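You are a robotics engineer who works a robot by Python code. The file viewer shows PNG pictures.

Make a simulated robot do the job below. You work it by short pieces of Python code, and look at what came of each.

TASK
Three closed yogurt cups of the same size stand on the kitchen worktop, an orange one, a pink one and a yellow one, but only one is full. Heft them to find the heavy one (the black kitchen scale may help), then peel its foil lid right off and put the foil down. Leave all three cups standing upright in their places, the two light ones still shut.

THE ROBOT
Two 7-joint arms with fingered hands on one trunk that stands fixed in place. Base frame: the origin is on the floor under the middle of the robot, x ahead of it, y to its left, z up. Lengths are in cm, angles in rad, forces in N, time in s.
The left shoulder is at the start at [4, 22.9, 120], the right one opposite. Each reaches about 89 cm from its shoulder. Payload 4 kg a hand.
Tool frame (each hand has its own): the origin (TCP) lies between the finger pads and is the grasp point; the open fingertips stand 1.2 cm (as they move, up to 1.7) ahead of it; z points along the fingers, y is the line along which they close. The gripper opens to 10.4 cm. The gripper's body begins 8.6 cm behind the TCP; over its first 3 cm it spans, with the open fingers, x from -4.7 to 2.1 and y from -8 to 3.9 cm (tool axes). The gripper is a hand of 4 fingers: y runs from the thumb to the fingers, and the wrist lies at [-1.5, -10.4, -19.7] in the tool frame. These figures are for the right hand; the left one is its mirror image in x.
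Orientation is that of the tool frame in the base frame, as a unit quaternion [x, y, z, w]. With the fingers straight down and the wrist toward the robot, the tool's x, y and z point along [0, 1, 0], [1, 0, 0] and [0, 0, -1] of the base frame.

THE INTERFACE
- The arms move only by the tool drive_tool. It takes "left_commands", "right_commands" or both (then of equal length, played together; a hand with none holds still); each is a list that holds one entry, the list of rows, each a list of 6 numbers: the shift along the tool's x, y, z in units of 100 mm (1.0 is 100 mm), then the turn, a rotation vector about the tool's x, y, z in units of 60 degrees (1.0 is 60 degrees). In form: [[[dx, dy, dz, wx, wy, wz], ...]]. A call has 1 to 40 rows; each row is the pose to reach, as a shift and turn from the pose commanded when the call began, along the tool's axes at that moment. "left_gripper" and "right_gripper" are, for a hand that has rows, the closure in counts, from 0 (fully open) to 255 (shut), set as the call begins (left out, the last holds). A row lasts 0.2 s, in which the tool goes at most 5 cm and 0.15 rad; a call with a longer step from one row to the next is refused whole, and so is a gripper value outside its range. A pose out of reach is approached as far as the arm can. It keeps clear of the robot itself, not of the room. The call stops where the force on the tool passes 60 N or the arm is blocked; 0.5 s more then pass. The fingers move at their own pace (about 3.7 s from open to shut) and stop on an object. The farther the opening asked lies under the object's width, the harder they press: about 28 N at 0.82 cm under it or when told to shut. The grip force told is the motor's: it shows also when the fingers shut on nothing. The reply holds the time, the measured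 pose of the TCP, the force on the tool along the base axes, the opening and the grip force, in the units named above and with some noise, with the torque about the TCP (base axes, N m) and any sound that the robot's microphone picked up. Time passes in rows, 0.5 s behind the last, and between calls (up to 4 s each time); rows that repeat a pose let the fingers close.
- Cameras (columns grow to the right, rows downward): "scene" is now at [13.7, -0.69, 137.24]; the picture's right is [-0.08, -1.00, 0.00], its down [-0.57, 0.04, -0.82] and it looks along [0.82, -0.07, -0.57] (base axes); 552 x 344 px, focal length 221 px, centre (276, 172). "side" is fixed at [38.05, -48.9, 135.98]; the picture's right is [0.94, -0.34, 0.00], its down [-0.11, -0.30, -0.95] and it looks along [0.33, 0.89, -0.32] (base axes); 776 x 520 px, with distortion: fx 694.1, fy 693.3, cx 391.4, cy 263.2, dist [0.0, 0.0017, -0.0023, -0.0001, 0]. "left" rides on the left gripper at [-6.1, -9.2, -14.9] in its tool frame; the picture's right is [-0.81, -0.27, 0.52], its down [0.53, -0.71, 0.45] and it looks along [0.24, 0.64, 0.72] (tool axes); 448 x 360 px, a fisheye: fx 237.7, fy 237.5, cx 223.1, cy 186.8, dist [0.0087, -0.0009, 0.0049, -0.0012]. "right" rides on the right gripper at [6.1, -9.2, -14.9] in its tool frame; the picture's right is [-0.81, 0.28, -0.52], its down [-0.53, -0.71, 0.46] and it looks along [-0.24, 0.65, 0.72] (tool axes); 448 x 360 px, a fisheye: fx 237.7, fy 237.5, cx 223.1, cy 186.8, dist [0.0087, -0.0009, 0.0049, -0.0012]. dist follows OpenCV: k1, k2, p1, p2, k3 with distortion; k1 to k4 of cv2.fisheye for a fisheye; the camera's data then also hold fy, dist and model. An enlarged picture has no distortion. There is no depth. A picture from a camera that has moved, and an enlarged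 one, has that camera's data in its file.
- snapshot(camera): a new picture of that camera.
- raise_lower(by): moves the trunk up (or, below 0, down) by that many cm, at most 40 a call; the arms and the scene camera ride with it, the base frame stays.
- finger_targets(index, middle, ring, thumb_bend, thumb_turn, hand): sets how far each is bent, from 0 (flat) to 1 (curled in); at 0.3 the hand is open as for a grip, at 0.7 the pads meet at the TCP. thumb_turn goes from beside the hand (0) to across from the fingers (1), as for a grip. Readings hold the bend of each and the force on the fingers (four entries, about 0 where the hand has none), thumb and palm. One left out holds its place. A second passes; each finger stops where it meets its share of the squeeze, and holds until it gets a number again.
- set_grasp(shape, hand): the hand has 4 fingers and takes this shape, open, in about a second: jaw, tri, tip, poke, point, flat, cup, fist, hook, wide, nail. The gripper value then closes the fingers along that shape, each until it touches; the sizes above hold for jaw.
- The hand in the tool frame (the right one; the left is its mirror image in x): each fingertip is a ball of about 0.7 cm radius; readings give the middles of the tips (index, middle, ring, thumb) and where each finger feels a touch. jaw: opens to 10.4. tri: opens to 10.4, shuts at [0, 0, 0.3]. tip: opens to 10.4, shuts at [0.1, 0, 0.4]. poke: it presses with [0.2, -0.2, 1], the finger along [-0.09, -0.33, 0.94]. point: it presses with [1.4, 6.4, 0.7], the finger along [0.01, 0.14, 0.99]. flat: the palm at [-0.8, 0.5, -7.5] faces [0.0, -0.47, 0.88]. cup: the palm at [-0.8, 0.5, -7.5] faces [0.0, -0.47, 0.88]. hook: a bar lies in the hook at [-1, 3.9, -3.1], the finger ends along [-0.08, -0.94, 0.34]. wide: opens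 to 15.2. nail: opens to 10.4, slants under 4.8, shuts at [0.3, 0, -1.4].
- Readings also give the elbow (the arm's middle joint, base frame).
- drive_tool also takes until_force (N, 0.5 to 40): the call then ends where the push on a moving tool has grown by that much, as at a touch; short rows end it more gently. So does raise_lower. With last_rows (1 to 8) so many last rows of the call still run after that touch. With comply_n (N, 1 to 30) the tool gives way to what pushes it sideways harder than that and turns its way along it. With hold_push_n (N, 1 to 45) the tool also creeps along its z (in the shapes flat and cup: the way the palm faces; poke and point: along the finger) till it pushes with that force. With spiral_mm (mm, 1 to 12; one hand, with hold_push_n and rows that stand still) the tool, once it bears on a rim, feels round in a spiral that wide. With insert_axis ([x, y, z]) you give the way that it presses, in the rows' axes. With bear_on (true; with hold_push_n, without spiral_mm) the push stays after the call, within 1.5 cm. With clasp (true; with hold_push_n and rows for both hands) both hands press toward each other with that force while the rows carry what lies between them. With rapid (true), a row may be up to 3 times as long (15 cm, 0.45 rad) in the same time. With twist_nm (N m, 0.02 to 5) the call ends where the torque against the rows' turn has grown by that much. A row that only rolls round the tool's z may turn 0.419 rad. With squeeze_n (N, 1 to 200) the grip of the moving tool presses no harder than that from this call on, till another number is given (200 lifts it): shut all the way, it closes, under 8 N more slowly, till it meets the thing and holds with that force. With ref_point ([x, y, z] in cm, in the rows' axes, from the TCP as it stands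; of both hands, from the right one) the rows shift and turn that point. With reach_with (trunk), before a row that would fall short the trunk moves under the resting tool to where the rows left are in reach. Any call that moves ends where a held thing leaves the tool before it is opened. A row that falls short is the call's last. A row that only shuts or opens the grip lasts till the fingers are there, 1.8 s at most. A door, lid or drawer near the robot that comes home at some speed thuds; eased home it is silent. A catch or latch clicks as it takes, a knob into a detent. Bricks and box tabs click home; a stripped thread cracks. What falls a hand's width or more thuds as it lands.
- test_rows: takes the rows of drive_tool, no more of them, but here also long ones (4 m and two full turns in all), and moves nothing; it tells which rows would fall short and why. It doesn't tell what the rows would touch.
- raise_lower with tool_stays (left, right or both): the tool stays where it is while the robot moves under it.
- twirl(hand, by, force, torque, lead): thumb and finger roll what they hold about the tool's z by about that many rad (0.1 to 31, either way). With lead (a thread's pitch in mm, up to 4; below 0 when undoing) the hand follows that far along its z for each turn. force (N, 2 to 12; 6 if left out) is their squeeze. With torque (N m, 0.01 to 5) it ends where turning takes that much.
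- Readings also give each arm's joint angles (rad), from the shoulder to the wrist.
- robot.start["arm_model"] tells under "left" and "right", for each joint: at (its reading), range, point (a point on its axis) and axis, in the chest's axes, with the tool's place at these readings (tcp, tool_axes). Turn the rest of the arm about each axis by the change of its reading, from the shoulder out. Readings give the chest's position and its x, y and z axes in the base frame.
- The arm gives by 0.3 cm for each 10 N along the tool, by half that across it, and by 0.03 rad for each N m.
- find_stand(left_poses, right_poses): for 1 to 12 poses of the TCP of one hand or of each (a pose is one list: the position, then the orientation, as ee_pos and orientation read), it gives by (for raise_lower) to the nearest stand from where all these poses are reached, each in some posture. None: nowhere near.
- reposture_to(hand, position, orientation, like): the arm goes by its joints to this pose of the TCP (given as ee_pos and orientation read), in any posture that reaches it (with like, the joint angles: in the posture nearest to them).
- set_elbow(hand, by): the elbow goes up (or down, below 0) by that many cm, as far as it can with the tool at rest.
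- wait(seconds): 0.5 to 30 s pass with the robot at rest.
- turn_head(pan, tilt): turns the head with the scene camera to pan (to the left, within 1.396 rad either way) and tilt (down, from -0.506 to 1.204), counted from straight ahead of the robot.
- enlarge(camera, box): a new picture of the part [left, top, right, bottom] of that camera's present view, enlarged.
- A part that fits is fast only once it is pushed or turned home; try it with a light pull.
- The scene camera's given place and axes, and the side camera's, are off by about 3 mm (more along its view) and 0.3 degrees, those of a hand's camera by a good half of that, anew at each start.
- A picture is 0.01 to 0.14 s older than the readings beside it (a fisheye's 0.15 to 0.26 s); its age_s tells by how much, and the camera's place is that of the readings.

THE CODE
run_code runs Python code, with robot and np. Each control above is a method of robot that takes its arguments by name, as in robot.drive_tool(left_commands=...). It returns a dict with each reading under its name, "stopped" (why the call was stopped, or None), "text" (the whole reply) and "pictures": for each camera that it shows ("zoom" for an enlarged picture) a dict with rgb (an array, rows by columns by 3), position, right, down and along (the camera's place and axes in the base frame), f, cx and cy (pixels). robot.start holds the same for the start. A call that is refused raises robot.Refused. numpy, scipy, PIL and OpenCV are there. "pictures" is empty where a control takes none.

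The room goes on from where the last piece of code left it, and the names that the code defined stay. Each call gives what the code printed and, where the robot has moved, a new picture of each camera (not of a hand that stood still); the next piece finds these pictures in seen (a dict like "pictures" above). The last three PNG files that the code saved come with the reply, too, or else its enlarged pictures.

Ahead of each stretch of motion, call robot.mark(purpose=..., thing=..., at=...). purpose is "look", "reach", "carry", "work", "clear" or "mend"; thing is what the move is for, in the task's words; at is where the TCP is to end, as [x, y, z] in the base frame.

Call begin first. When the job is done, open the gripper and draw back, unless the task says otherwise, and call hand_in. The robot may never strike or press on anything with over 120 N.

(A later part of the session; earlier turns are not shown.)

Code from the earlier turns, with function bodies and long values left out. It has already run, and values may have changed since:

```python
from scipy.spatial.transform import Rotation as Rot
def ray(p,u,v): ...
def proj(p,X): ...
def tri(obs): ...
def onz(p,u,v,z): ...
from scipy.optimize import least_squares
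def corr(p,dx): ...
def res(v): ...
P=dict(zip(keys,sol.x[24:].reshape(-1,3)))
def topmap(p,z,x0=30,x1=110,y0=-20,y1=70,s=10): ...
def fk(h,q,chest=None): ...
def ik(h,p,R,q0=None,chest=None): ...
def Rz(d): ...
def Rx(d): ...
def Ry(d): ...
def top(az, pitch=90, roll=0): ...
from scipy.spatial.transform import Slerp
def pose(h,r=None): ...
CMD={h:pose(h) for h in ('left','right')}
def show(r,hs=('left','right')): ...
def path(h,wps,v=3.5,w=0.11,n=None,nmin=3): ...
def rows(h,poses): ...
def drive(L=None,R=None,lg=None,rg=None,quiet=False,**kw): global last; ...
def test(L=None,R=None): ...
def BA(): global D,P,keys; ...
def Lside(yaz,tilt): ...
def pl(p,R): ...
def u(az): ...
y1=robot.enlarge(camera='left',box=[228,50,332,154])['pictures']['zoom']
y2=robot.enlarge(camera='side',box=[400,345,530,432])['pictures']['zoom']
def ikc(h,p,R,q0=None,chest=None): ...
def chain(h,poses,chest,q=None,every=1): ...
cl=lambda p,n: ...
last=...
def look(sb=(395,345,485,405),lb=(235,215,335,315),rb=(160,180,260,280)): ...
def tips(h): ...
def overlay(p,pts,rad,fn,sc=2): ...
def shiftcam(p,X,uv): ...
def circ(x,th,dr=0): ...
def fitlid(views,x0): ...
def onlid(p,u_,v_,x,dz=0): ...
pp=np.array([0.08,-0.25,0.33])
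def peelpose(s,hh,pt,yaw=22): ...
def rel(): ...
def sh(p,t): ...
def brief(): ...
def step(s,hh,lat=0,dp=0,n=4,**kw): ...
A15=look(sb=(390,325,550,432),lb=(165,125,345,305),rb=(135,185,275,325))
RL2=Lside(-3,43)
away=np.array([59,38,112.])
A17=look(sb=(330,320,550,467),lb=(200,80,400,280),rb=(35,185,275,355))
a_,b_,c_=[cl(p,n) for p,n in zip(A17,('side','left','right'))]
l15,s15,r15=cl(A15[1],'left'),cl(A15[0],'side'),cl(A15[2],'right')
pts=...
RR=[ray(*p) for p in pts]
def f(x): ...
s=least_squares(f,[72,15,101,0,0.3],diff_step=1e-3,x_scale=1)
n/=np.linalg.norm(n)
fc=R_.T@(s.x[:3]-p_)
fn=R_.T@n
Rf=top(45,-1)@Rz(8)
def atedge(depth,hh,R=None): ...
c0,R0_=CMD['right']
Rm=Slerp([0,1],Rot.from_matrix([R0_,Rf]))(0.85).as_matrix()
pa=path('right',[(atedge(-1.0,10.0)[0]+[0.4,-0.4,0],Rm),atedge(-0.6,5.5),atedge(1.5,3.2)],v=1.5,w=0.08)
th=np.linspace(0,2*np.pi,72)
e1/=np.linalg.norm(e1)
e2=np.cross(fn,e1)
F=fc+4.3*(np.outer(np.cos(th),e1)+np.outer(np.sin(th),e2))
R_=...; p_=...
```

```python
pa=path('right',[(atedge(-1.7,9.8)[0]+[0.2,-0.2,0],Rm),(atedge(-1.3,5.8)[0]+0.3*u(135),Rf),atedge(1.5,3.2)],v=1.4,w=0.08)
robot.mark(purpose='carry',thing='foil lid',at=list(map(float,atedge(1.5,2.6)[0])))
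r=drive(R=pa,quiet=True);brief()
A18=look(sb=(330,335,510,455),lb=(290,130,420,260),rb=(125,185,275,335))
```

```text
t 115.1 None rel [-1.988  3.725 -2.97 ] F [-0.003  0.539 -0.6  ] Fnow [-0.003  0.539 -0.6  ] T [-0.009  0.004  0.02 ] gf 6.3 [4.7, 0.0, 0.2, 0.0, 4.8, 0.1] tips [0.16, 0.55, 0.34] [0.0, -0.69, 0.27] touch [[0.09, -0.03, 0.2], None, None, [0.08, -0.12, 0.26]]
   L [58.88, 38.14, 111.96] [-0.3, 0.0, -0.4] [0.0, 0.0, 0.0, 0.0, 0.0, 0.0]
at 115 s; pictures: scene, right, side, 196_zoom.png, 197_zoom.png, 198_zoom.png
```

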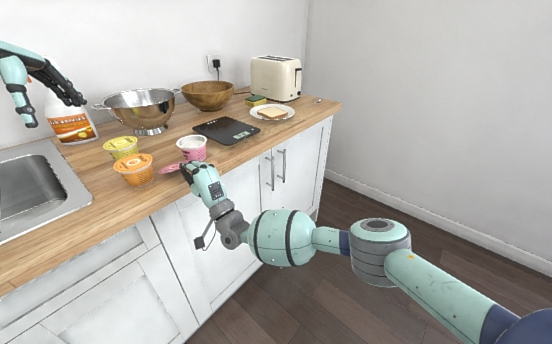

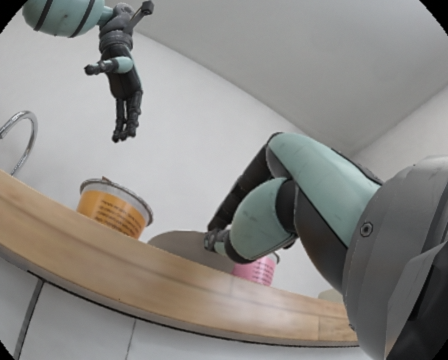

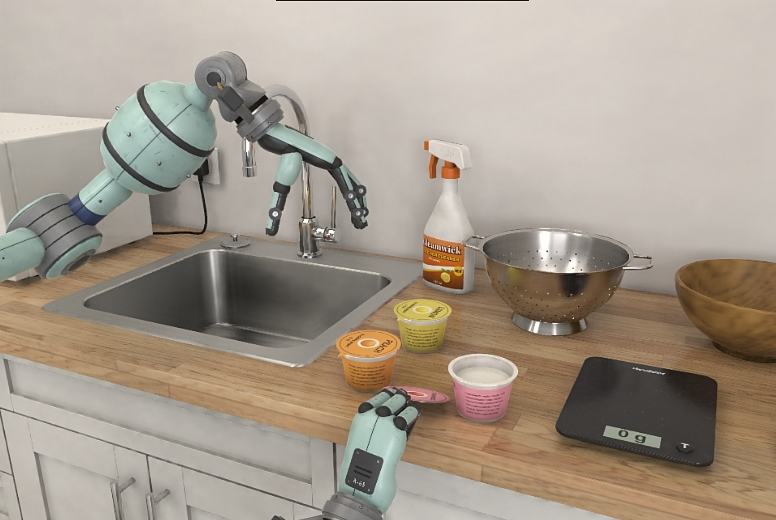

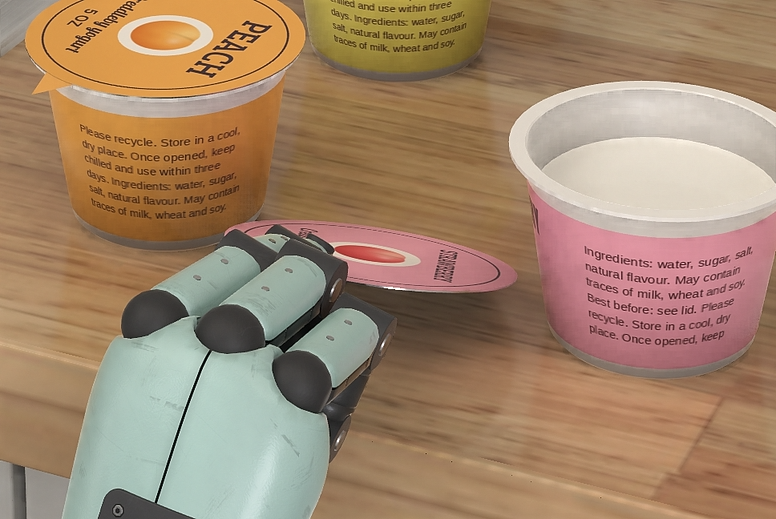

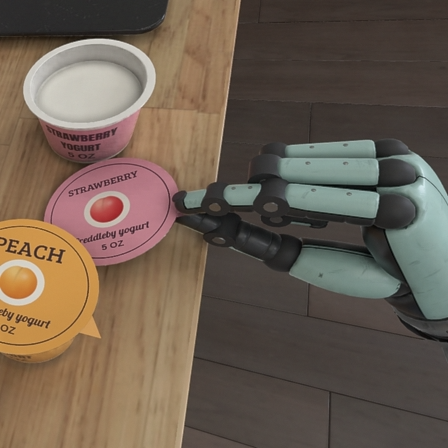

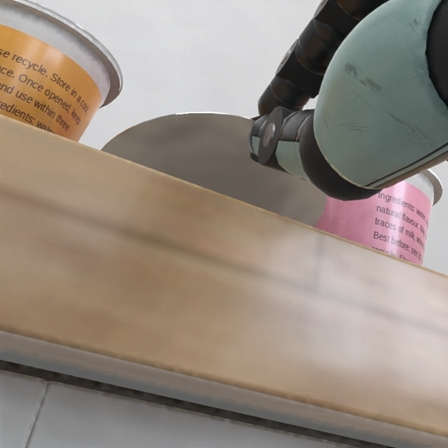

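```python
r=drive(R=path('right',[atedge(1.5,2.7)],n=3),quiet=True);brief()
robot.mark(purpose='clear',thing='foil lid',at=list(map(float,atedge(-3,1.2)[0])))
r=drive(R=[CMD['right']],rg=224,quiet=True);brief()
pa=path('right',[atedge(-0.6,2.0),atedge(-3.0,1.0)],n=4)
r=drive(R=pa[:2],quiet=True);brief()
A19=look(sb=(330,335,510,455),lb=(290,130,420,260),rb=(125,185,275,335))
```

```text
t 116.0 None rel [-2.022  3.696 -3.441] F [ 0.468 -0.722 -0.1  ] Fnow [ 0.468 -0.722 -0.1  ] T [0.022 0.002 0.01 ] gf 5.3 [4.8, 0.1, 0.0, 0.0, 4.7, 0.0] tips [0.16, 0.55, 0.34] [0.0, -0.69, 0.27] touch [[0.12, -0.04, 0.26], None, None, [0.13, -0.1, 0.28]]
   L [58.87, 38.15, 111.96] [0.0, -0.2, -0.9] [0.0, 0.1, 0.1, 0.0, 0.1, 0.0]
t 117.7 None rel [-2.04   3.649 -3.271] F [ 0.001 -0.215  0.89 ] Fnow [ 0.042 -0.984  2.8  ] T [-0.023  0.052  0.   ] gf 0.0 [0.1, 0.0, 0.1, 0.0, 3.0, 0.1] tips [0.12, 1.26, 0.47] [0.02, -1.22, 0.26] touch [None, None, None, [-0.17, -3.01, -1.53]]
   L [58.85, 38.12, 111.99] [-0.02, 0.06, -0.18] [0.0, 0.0, 0.1, 0.0, 0.1, 0.0]
t 118.6 None rel [-4.033  2.736 -4.211] F [-0.35  -0.615  0.6  ] Fnow [-0.35  -0.615  0.6  ] T [ 0.028  0.043 -0.02 ] gf 0.1 [0.0, 0.0, 0.0, 0.0, 1.6, 0.0] tips [0.12, 1.26, 0.47] [0.02, -1.47, 0.21] touch [None, None, None, [-0.14, -2.23, 0.79]]
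   L [58.85, 38.12, 111.99] [0.1, -0.3, 0.0] [0.1, 0.0, 0.0, 0.0, 0.0, 0.1]
at 119 s; pictures: scene, right, side, 203_zoom.png, 204_zoom.png, 205_zoom.png
```

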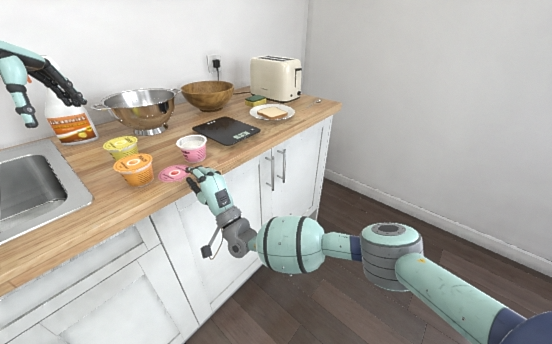

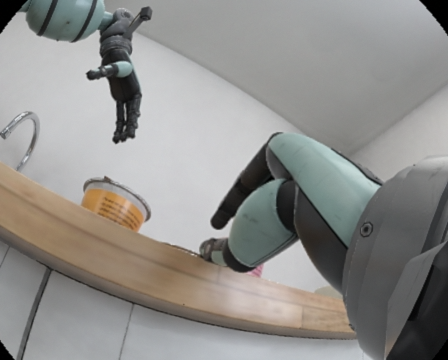

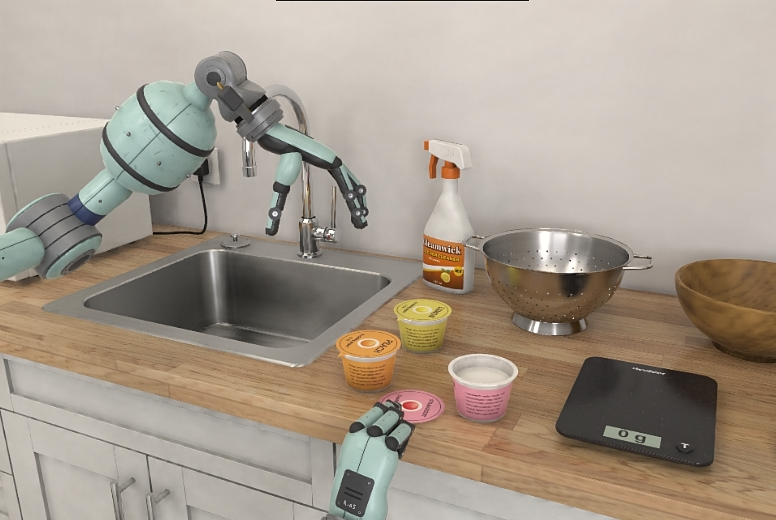

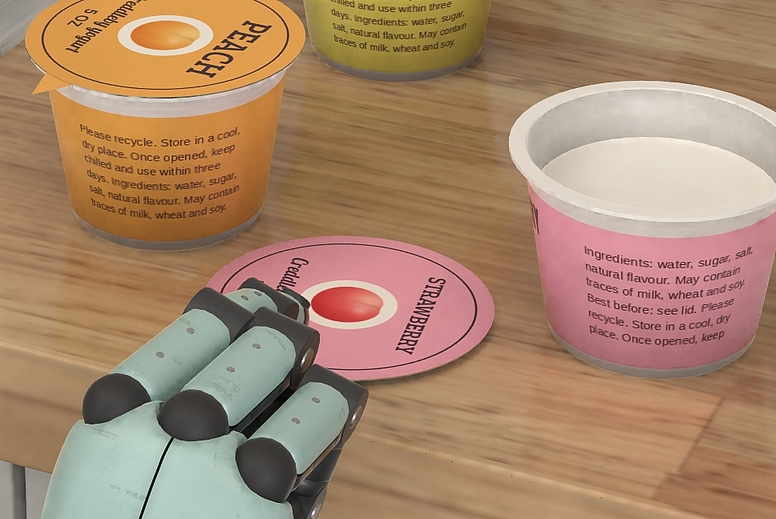

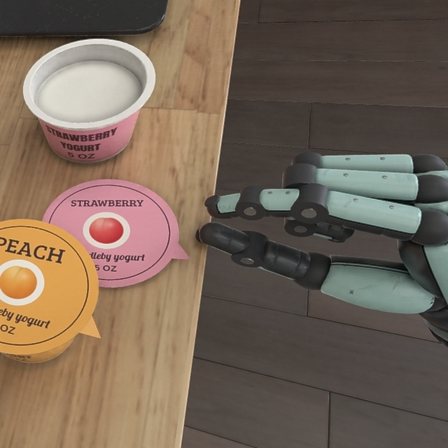

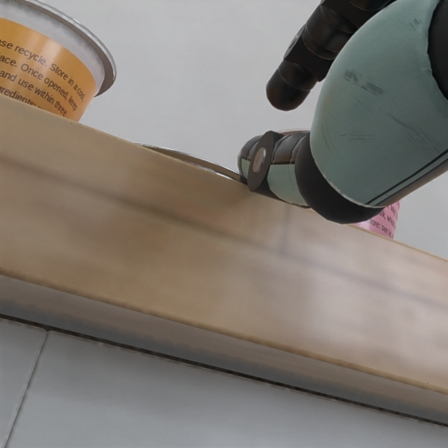

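```python
c0,R0_=CMD['right'];back=c0-15*u(45)+[0,0,12]
robot.mark(purpose='clear',thing='foil lid',at=list(map(float,back)))
pa=path('right',[(back,top(30,25))],n=12)
test(R=pa)
r=drive(R=pa,rg=0);show(last,['left'])
F1=robot.enlarge(camera='side',box=[320,280,540,430])['pictures']['zoom']
F2=robot.enlarge(camera='left',box=[185,100,385,280])['pictures']['zoom']
F3=robot.enlarge(camera='scene',box=[85,110,235,205])['pictures']['zoom']
```

```text
every row is in reach
right fingertips at the last pose, as now bent (base frame): [[52.5, 8.1, 106.1], [47.8, 4.3, 107.1], [48.0, 2.4, 107.3], [51.5, 7.4, 103.7]]
t 122.0 stopped None chest 109.91 []
right {'ee_pos': [51.76, 7.63, 105.26], 'orientation': [0.42, 0.732, 0.465, 0.267], 'wrist_force': [0.5, 0.1, -0.2], 'torque': [0.0, 0.0, 0.03], 'grip_width': 9.36, 'finger_force': 0.0, 'shape': 'tip', 'bend': [0.31, 0.93, 0.95, 0.33, 0.98], 'finger forces': [0.0, 0.1, 0.0, 0.1, 0.0, 0.0], 'fingertips': [[0.09, 5.85, 0.21], [-0.86, -0.38, -4.72], [-2.46, -0.7, -5.6], [0.04, -5.88, 0.2]], 'joint angles': [1.372, 0.49, -1.559, 2.269, -0.403, -1.237, 1.587], 'elbow': [34.96, -36.26, 103.67]}
t 122.0 stopped None chest 109.91 []
left {'ee_pos': [58.87, 38.13, 111.97], 'orientation': [0.723, 0.685, -0.061, 0.061], 'wrist_force': [0.0, -0.4, 0.3], 'torque': [-0.04, -0.01, -0.03], 'grip_width': 9.89, 'finger_force': 0.1, 'shape': 'jaw', 'bend': [0.3, 0.3, 0.3, 0.34, 0.97], 'finger forces': [0.0, 0.0, 0.0, 0.0, 0.0, 0.1], 'fingertips': [[-0.56, 5.95, 0.23], [1.0, 5.89, 0.34], [2.85, 6.03, 0.07], [-0.13, -6.08, 0.15]], 'joint angles': [1.496, 1.002, -0.754, 1.508, 1.347, -1.642, 0.401], 'elbow': [24.41, 50.77, 110.59]}
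at 122 s; pictures: scene, right, side, 209_zoom.png, 210_zoom.png, 211_zoom.png
```

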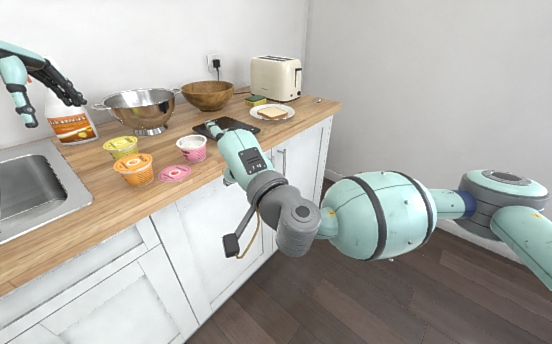

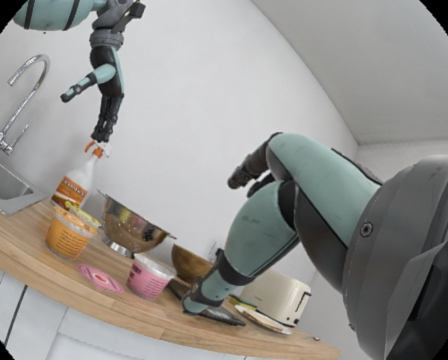

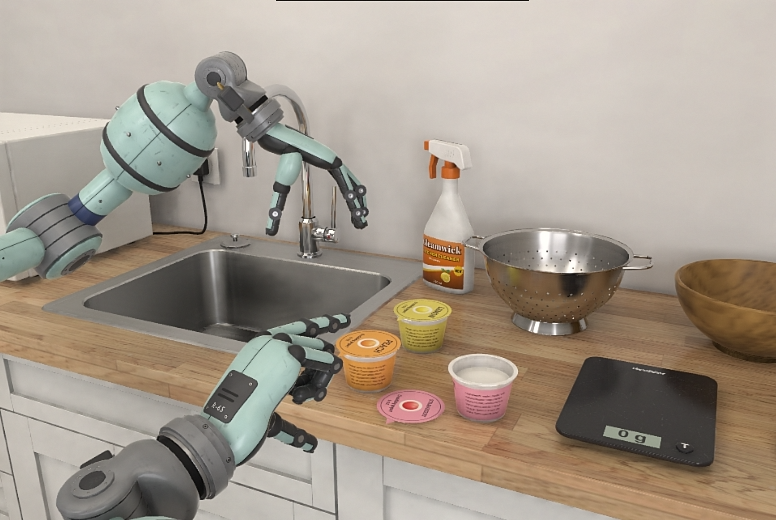

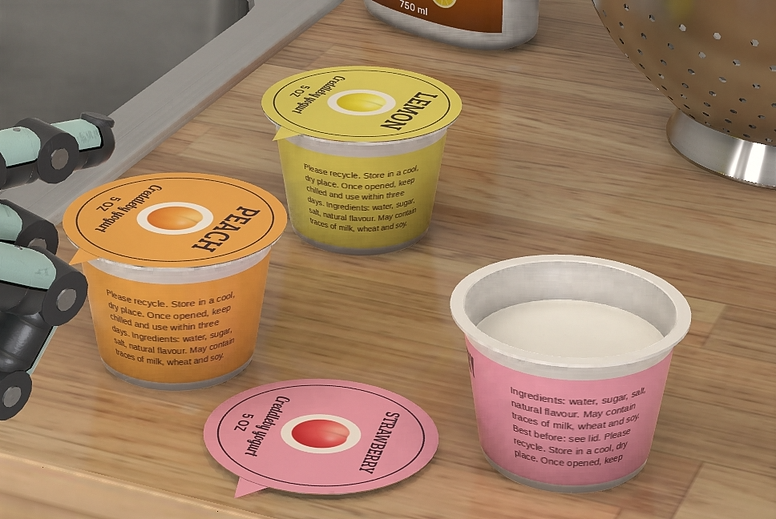

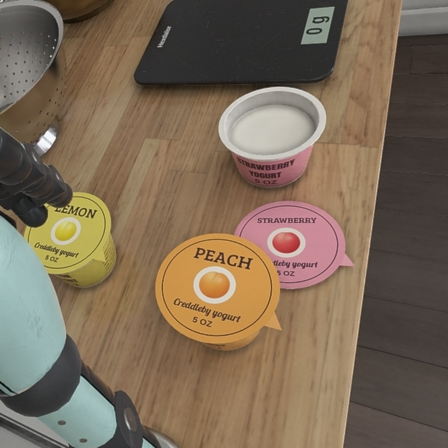

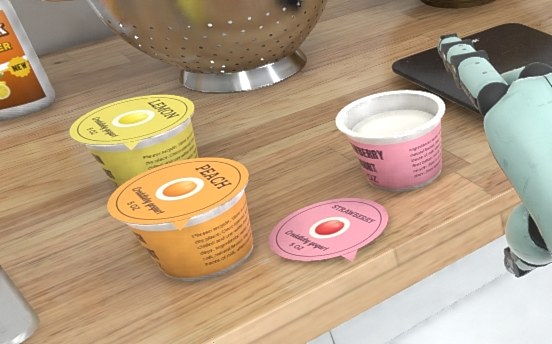

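Request:
hand_in()

```text
Handed in.
```

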